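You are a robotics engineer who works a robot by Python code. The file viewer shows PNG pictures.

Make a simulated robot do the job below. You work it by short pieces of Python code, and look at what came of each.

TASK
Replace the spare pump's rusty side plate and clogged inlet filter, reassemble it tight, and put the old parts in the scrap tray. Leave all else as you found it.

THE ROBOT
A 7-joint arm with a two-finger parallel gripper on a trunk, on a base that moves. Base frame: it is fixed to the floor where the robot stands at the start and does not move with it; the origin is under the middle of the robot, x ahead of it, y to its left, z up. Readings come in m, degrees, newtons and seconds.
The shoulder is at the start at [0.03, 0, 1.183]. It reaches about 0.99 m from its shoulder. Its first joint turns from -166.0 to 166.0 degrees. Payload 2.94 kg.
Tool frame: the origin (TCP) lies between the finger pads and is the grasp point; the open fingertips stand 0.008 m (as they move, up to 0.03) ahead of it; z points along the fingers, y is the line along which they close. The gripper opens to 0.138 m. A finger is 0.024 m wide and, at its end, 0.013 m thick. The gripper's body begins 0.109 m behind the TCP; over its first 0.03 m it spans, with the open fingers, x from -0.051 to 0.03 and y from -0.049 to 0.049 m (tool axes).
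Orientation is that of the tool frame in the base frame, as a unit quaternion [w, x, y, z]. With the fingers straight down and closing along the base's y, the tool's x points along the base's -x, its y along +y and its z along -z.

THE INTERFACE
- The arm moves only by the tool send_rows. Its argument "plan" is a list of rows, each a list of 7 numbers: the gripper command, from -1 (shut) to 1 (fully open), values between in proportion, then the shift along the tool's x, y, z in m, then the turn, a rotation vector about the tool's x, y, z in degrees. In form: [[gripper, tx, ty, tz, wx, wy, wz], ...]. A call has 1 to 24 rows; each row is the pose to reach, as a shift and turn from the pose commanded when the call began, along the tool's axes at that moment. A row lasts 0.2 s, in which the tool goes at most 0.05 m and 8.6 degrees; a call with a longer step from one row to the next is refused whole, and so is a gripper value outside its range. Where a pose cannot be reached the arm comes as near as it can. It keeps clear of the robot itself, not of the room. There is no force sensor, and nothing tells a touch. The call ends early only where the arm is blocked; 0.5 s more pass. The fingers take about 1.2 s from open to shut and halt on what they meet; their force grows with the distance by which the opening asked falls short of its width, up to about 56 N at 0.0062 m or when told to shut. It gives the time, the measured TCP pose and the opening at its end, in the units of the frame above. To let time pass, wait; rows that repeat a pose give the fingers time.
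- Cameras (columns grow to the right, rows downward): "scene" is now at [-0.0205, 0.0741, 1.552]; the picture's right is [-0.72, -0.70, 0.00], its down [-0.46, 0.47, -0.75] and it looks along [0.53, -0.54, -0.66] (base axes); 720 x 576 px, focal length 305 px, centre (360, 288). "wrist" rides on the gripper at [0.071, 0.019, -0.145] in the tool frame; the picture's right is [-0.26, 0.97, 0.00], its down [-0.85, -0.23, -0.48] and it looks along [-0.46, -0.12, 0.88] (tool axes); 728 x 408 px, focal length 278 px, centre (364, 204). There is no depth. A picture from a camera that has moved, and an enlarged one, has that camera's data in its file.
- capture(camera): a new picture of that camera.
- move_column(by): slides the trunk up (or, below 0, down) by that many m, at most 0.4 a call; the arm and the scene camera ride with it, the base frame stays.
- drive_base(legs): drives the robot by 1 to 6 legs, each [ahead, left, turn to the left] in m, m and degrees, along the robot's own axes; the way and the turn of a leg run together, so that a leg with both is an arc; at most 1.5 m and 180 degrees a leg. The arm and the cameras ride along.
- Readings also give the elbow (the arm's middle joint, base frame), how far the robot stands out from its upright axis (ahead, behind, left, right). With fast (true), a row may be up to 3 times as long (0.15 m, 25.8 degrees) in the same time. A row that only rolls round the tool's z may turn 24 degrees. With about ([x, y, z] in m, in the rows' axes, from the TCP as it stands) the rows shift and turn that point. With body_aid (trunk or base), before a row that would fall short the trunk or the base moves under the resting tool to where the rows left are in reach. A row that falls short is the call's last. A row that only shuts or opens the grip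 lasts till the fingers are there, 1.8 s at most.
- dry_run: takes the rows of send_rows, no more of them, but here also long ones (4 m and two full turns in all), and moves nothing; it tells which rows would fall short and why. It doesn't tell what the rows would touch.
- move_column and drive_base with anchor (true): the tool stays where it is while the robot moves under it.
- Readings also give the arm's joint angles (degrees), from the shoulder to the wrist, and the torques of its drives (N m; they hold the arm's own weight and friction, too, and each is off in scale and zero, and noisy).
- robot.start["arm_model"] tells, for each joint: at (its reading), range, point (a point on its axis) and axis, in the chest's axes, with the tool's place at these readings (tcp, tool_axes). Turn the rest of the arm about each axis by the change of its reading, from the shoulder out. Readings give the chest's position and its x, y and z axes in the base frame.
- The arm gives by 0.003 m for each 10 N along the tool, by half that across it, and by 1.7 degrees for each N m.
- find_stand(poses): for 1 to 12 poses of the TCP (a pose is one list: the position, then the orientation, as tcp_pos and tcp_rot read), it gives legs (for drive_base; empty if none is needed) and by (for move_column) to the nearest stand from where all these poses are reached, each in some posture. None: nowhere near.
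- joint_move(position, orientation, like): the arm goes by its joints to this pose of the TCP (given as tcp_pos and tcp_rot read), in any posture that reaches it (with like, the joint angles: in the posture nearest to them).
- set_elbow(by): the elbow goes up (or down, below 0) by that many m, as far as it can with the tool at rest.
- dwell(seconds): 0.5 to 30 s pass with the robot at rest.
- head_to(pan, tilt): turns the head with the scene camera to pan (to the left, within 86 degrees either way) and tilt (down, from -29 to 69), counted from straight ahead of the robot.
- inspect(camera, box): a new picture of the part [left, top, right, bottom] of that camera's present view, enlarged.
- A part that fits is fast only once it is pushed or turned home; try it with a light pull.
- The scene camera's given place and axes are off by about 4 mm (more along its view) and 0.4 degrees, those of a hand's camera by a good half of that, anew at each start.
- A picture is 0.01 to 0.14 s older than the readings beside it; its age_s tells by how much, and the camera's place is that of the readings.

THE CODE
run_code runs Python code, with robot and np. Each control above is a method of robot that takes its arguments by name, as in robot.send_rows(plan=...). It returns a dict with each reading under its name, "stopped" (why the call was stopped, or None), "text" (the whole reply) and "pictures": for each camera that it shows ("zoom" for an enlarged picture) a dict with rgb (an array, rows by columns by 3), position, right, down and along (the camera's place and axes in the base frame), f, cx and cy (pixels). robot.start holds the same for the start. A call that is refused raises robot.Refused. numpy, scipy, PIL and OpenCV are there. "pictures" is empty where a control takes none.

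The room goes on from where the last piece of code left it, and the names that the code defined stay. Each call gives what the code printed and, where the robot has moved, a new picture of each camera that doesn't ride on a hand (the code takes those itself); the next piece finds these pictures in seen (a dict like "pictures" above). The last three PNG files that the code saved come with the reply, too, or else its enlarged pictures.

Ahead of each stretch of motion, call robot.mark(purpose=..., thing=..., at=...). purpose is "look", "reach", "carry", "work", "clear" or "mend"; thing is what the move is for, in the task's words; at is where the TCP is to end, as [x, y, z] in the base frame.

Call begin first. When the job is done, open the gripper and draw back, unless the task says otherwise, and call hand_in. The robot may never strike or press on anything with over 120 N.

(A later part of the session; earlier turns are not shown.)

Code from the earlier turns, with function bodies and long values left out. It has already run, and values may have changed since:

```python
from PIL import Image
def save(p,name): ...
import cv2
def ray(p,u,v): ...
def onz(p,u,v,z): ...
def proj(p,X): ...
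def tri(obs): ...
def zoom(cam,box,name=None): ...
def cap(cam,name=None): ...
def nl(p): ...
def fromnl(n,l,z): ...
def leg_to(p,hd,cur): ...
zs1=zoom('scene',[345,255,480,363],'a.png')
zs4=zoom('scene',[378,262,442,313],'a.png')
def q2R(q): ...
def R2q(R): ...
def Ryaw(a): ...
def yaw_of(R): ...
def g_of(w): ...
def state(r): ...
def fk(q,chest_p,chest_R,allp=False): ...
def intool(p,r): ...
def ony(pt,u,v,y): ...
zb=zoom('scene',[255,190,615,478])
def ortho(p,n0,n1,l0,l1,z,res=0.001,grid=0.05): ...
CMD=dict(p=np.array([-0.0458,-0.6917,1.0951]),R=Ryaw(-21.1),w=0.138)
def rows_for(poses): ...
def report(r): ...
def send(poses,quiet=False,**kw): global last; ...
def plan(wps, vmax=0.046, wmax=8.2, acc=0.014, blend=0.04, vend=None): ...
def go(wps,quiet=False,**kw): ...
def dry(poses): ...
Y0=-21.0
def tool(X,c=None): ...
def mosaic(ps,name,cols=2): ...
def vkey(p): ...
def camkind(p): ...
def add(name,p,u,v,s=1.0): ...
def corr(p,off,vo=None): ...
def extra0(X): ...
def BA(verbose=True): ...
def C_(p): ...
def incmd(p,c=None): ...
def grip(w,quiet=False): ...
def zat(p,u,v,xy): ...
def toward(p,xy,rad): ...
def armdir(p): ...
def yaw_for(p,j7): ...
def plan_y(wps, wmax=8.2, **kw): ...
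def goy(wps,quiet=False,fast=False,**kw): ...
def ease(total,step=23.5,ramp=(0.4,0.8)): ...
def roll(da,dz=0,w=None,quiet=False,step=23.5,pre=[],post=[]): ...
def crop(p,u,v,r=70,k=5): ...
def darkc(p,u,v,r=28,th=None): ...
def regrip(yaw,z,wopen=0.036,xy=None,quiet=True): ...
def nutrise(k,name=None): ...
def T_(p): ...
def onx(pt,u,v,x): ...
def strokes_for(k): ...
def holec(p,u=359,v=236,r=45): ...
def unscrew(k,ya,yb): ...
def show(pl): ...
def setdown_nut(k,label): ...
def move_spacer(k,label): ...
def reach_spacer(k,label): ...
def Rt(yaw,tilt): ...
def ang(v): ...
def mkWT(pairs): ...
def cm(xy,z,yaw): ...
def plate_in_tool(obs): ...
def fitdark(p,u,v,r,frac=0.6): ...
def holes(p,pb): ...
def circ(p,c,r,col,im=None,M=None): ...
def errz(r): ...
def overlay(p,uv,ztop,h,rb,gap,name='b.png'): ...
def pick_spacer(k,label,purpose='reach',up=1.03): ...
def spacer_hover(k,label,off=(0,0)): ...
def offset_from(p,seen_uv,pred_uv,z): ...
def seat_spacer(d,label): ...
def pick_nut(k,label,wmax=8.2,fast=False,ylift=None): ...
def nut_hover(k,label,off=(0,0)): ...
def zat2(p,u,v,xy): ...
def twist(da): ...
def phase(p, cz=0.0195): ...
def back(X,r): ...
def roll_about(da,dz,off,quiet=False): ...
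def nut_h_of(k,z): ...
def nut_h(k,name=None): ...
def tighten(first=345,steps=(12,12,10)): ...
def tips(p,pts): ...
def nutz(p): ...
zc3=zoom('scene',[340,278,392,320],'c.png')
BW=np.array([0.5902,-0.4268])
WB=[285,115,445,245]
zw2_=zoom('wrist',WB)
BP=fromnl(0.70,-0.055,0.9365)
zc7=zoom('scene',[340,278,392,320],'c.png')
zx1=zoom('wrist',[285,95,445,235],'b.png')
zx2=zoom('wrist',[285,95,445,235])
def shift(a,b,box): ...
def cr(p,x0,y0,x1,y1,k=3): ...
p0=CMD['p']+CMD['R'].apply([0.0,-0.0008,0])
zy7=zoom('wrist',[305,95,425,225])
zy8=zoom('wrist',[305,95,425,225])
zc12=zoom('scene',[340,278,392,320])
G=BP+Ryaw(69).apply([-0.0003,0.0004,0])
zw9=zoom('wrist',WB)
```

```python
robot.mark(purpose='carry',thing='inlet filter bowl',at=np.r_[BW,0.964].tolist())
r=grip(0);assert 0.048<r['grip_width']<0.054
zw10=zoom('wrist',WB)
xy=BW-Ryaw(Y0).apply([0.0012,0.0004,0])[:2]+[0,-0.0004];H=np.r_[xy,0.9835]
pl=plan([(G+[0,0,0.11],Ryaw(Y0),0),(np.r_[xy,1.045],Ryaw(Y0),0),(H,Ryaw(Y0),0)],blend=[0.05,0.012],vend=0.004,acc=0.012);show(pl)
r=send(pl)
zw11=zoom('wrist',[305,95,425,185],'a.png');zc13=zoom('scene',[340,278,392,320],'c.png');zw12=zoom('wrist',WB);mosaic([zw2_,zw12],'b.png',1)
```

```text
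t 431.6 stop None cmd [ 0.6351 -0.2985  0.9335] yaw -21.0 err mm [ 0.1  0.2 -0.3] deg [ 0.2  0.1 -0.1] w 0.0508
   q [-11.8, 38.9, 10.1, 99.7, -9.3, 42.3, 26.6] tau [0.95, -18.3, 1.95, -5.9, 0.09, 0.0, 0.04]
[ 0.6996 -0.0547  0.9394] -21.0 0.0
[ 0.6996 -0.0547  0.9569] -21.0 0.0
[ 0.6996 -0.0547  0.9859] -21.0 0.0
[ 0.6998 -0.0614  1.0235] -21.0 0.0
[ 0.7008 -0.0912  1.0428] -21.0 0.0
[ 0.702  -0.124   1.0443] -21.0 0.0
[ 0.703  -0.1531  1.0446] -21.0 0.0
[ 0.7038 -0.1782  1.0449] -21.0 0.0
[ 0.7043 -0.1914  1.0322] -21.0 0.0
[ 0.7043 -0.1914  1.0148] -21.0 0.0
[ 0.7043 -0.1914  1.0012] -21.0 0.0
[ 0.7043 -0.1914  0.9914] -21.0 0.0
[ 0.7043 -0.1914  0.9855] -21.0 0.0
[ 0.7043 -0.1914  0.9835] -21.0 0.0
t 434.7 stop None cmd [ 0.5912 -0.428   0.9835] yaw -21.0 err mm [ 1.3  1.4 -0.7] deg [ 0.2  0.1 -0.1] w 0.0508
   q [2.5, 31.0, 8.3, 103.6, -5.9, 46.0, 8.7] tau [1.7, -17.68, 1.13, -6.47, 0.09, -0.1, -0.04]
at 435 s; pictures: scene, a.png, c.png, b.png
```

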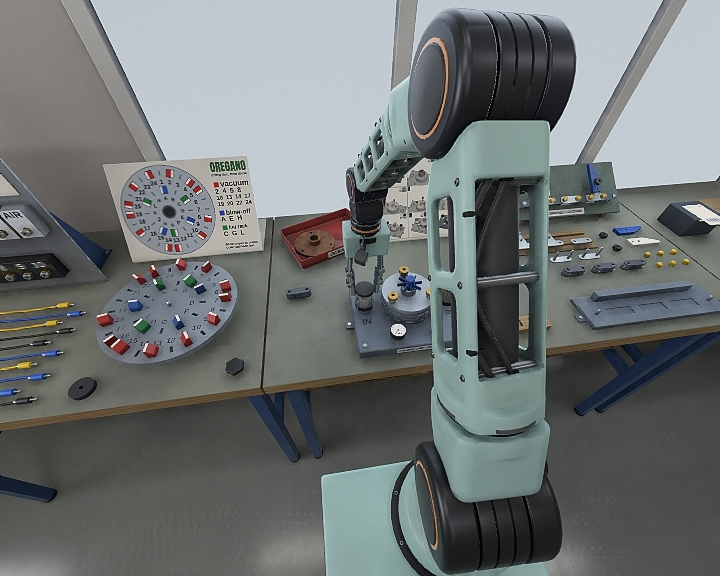

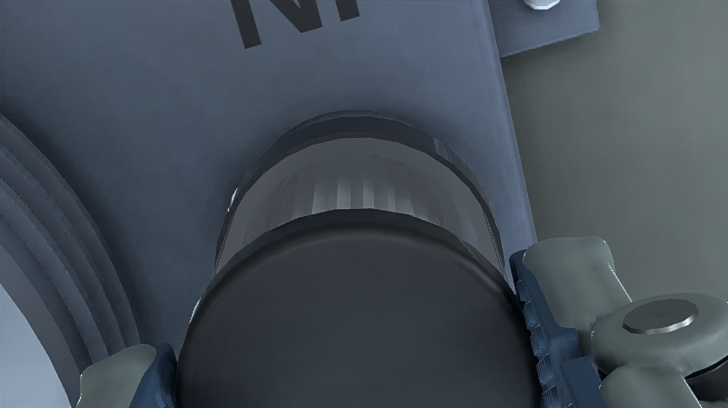

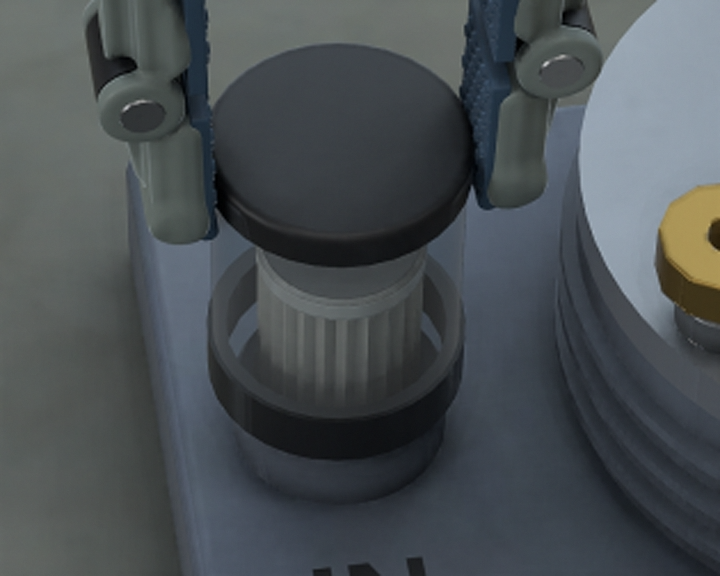

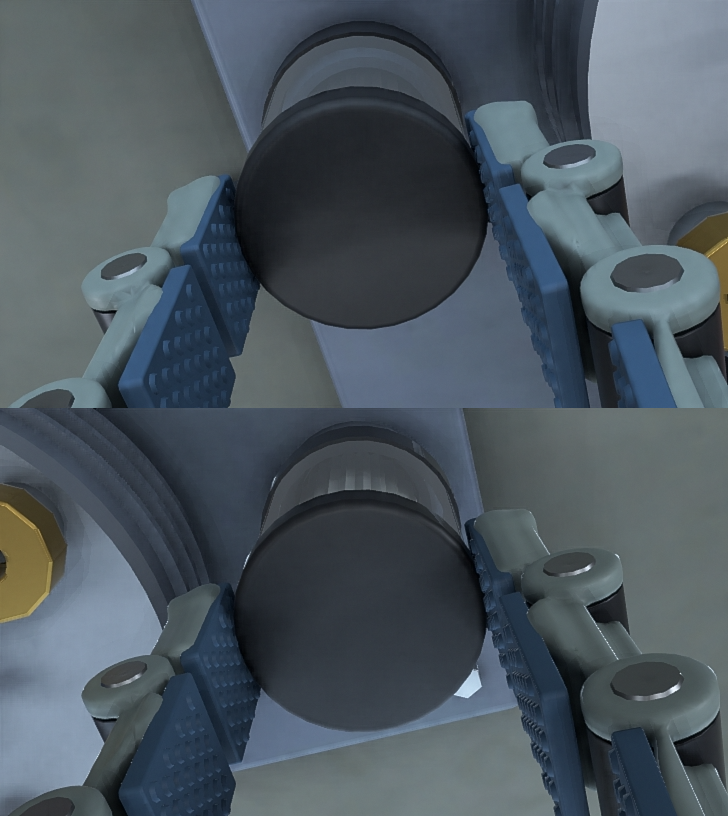

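```python
t_=T_(zw11)
nk=back(onz(t_,358,110,0.983-0.881),0.0208);co=back(onz(t_,358,116,0.0825),0.0253);print('neck',nk,'collar',co)
print('neck radius check',np.linalg.norm(onz(C_(zc7),234,400,0.893)-onz(C_(zc7),447,400,0.893))/2,np.linalg.norm(onz(C_(zc13),207,345,0.908)-onz(C_(zc13),465,345,0.908))/2)
cs=C_(zc13)
n2=toward(zc13,onz(cs,340,501,0.881),-0.0208);c2_=toward(zc13,onz(cs,336,459,0.9005),-0.0253);print(n2,c2_,'diff tool',CMD['R'].inv().apply(np.r_[n2-c2_,0]))
n3=toward(zc3,onz(C_(zc3),340,521,0.881),-0.0253);print('bowl seated',n3)
```

```text
neck [0.0017 0.    ] collar [ 0.0003 -0.0004]
neck radius check 0.021217662937854678 0.02540868513421419
[ 0.5905 -0.4278] [ 0.5909 -0.4269] diff tool [ 0.0001 -0.001   0.    ]
bowl seated [ 0.5903 -0.4279]
at 435 s; pictures: none, as the robot has not moved
```

```python
p0=CMD['p']+CMD['R'].apply([0.0005,-0.0007,0])
robot.mark(purpose='work',thing='inlet filter bowl',at=[p0[0],p0[1],0.964])
r=send([(np.r_[p0[:2],z],CMD['R'],0) for z in (0.9825,0.980,0.977,0.973)])
if errz(r)<0.003:
    r=send([(np.r_[p0[:2],z],CMD['R'],0) for z in (0.969,0.965,0.961,0.957)])
zc14=zoom('scene',[340,278,392,320]);mosaic([zc3,zc14],'c.png');zw13=zoom('wrist',WB,'a.png')
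```

```text
t 435.9 stop None cmd [ 0.5905 -0.4285  0.973 ] yaw -21.0 err mm [-0.9  1.3 -0.1] deg [ 0.2  0.1 -0.1] w 0.0508
   q [2.5, 31.9, 8.2, 104.1, -6.0, 44.6, 8.7] tau [0.99, -17.89, 1.29, -6.6, -0.05, -0.25, 0.07]
t 436.9 stop None cmd [ 0.5905 -0.4285  0.957 ] yaw -21.0 err mm [-0.6  1.4  8.8] deg [ 0.2  0.1 -0.1] w 0.0508
   q [3.7, 33.1, 9.7, 104.1, -7.4, 43.7, 9.8] tau [1.74, -8.35, -0.22, -3.36, -0.47, -1.13, -0.08]
at 437 s; pictures: scene, c.png, a.png
```

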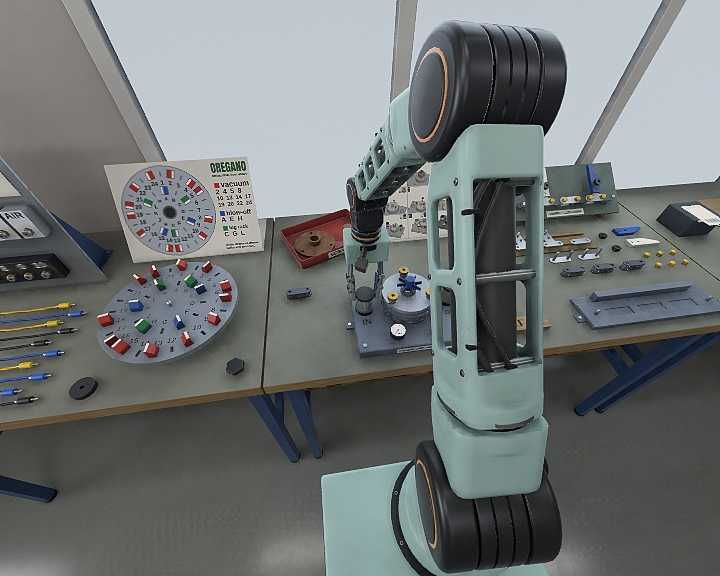

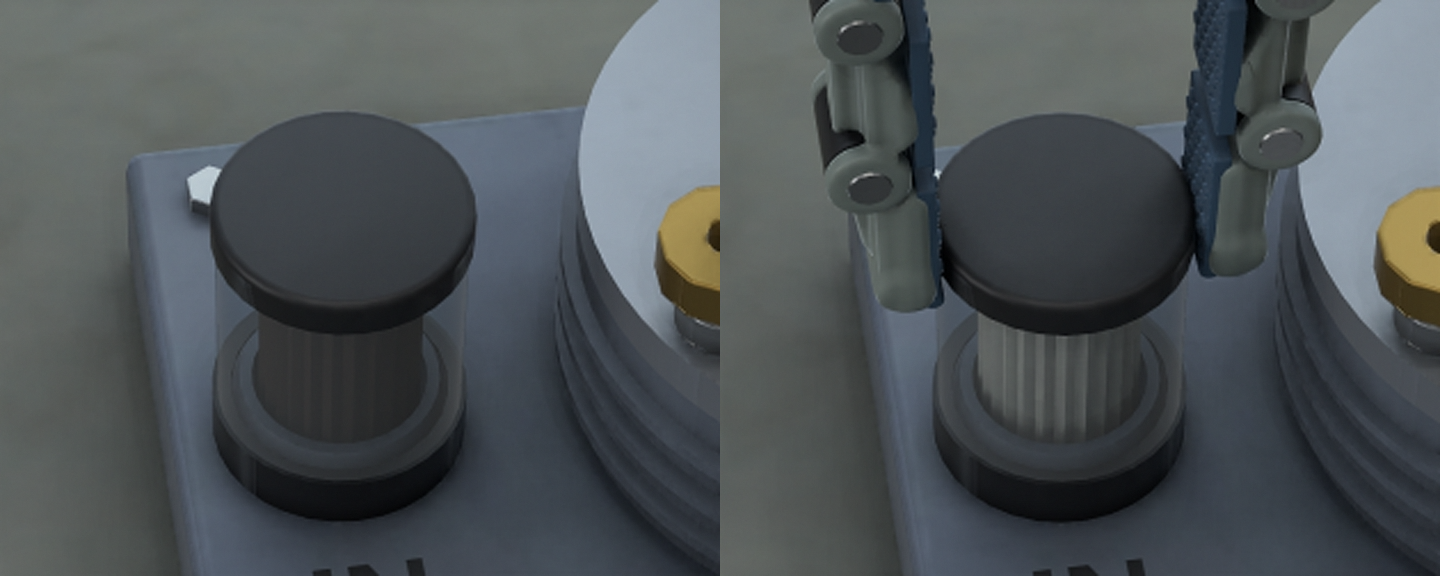

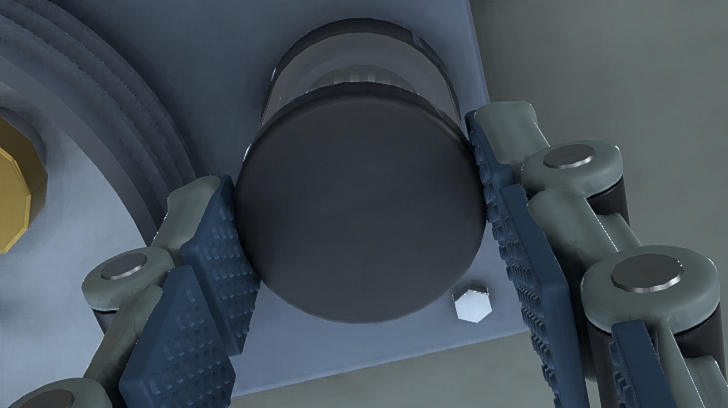

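```python
r=send([(np.r_[p0[:2],z],CMD['R'],0) for z in (0.962,0.9655,0.9678)])
zc15=zoom('scene',[340,278,392,320]);mosaic([zc14,zc15],'c.png');zw14=zoom('wrist',WB)
print(shift(zw13,zw14,(0,60,190,260)),shift(zw13,zw14,(430,270,520,345)))
```

```text
t 437.7 stop None cmd [ 0.5905 -0.4285  0.9678] yaw -21.0 err mm [-0.6  1.4 -2. ] deg [ 0.2  0.1 -0.1] w 0.0508
   q [3.7, 32.6, 9.7, 104.5, -7.4, 43.6, 9.8] tau [2.09, -20.17, 0.52, -8.07, -0.44, -0.27, -0.05]
(0.014947793600057935, 0.019289013146831735) (0.036185803900309566, 0.3978948869364203)
at 438 s; pictures: scene, c.png
```

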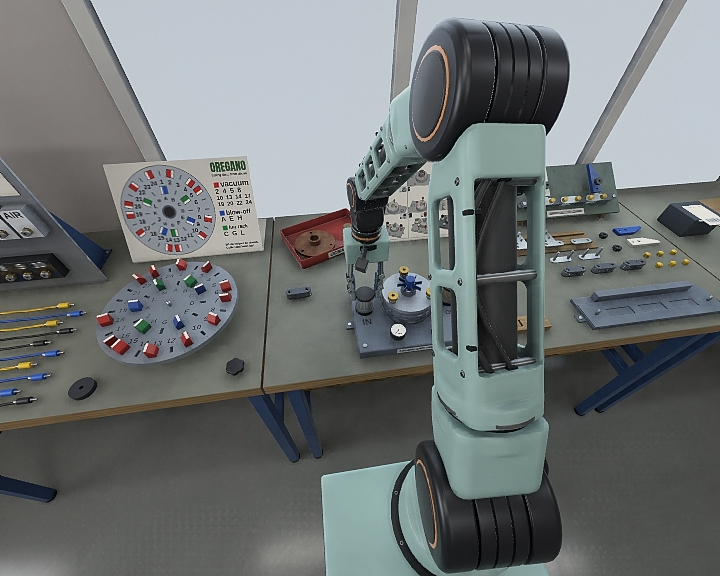

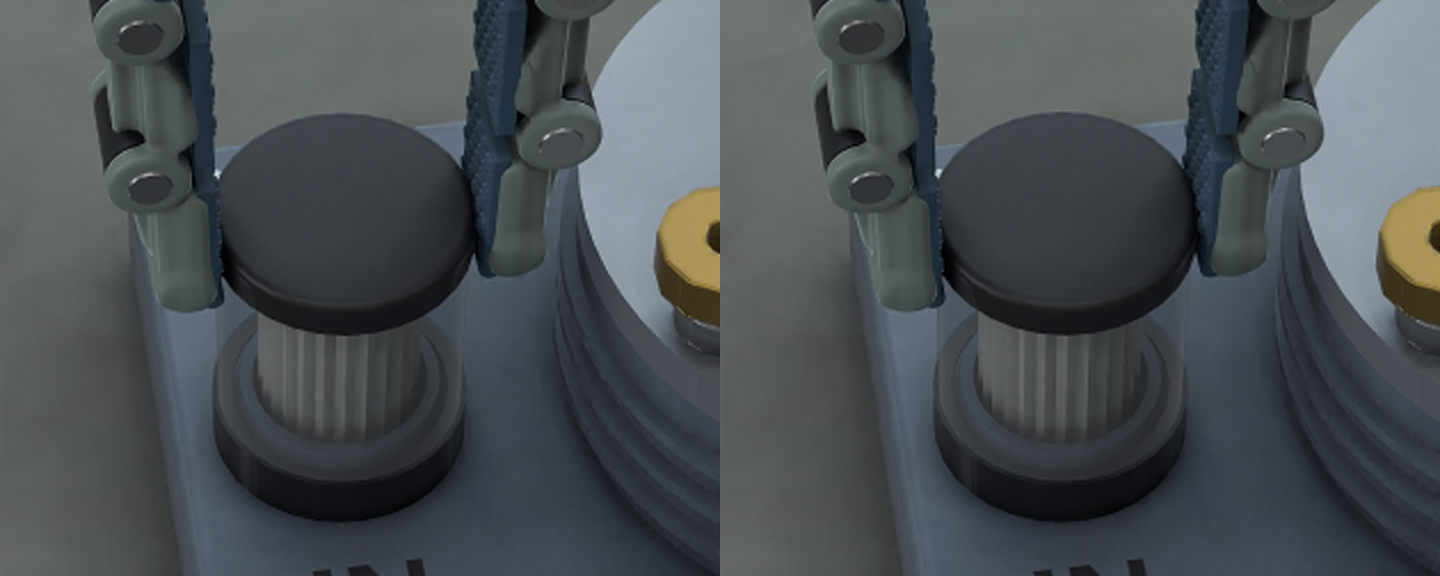

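```python
E=fromnl(0.50,-0.52,1.13)
robot.mark(purpose='clear',thing='inlet filter bowl',at=E.tolist())
r=send([(np.r_[p0[:2],0.9657],CMD['R'],0),(np.r_[p0[:2],0.9657],CMD['R'],0.06)],quiet=True)
wps=[(np.r_[p0[:2],1.02],Y0,0.06),(np.r_[p0[:2],1.10],Y0,0.08),(E,Y0,0.138)]
dry(plan_y(wps,blend=[0.01,0.06]));r=goy(wps,blend=[0.01,0.06])
f1=zoom('scene',[345,255,480,363],'a.png');mosaic([zs1,f1],'a.png');f2=zoom('scene',[255,190,615,478]);mosaic([zb,f2],'b.png')
f3=zoom('scene',[378,262,442,313]);mosaic([zs4,f3],'c.png')
```

```text
every row is in reach
t 441.8 stop None cmd [ 0.2839 -0.6632  1.13  ] yaw -21.0 err mm [ 0.3  0.9 -0.2] deg [-0.  -0.1 -0.2] w 0.1377
   q [38.6, 8.2, -8.5, 109.9, 1.4, 62.0, -47.5] tau [0.24, -12.16, 0.64, -7.3, -0.08, -0.04, 0.07]
at 442 s; pictures: scene, a.png, b.png, c.png
```

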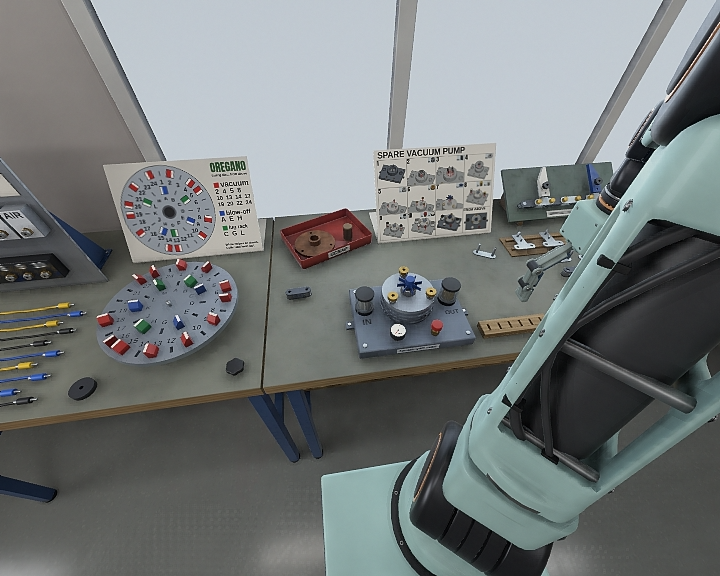

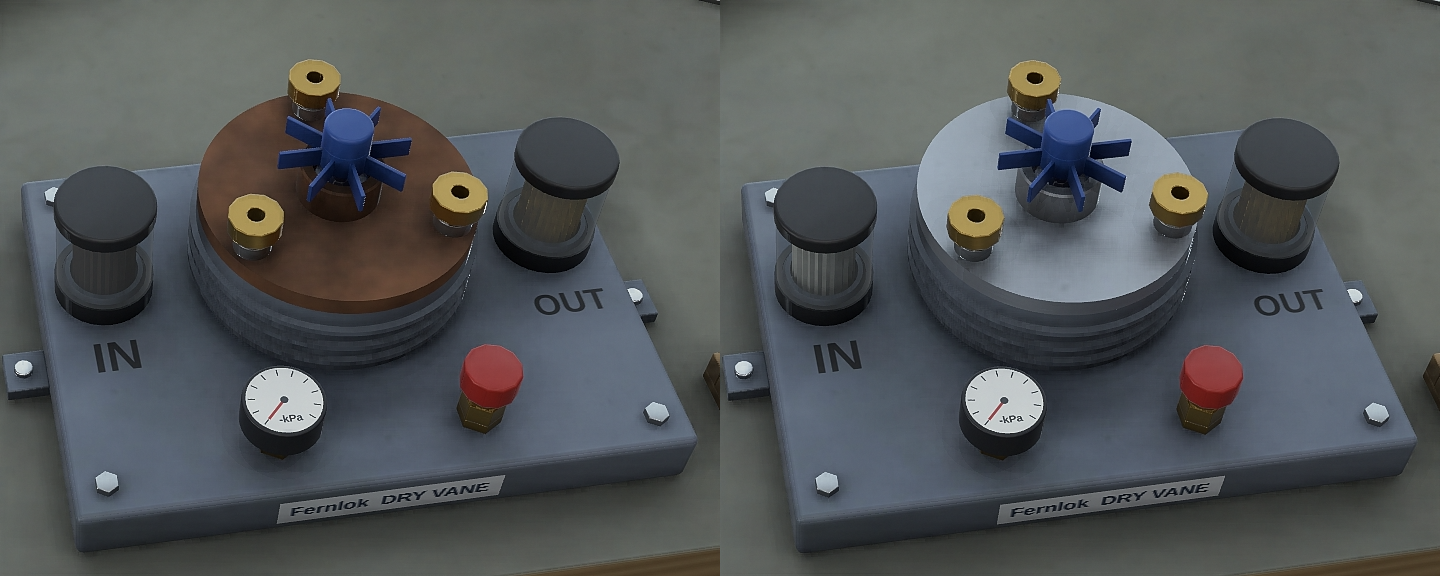

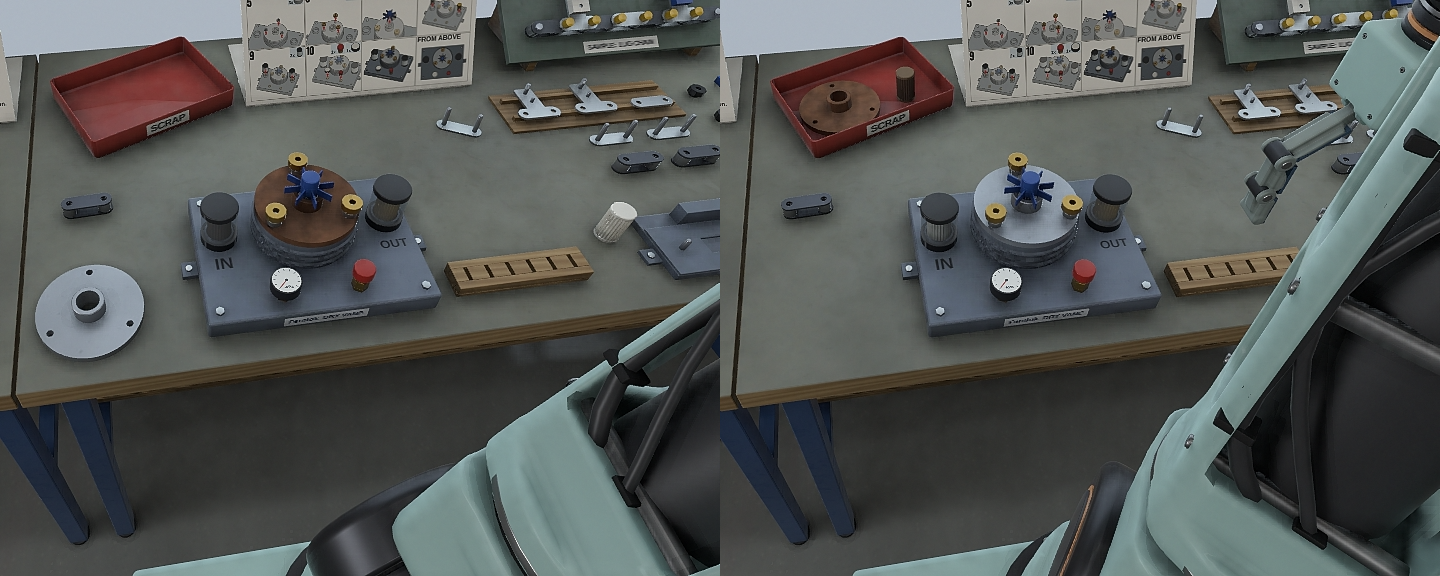

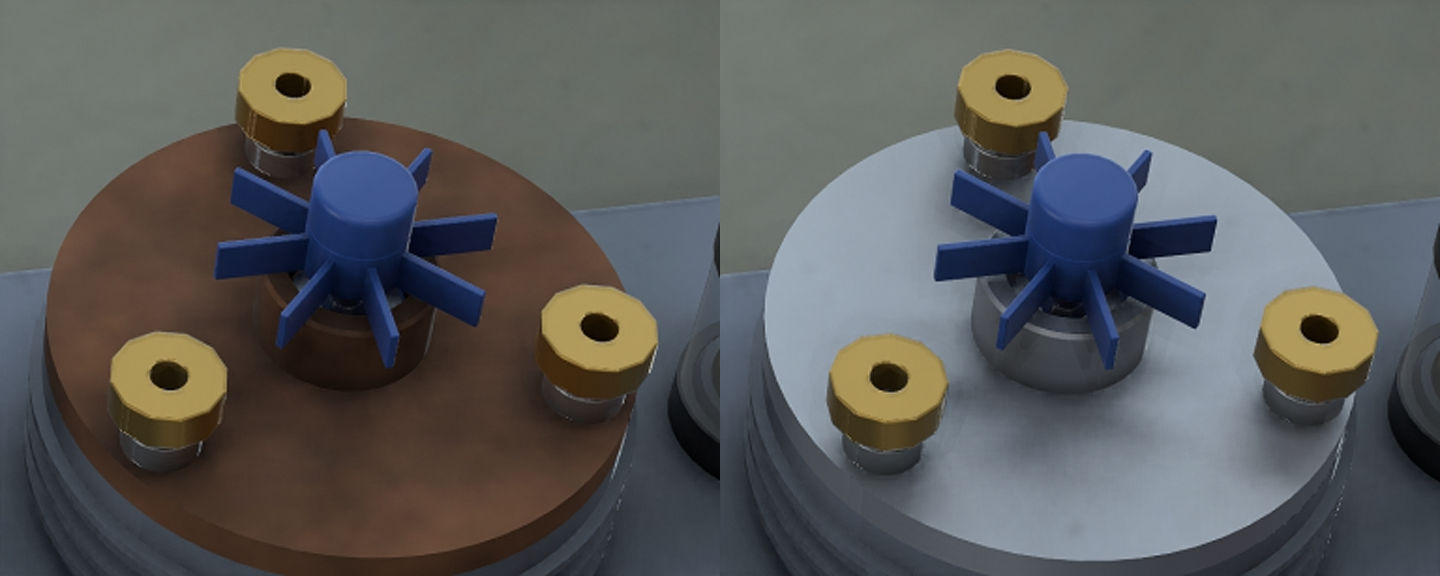

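Request:
hand_in()

```text
Handed in.
```

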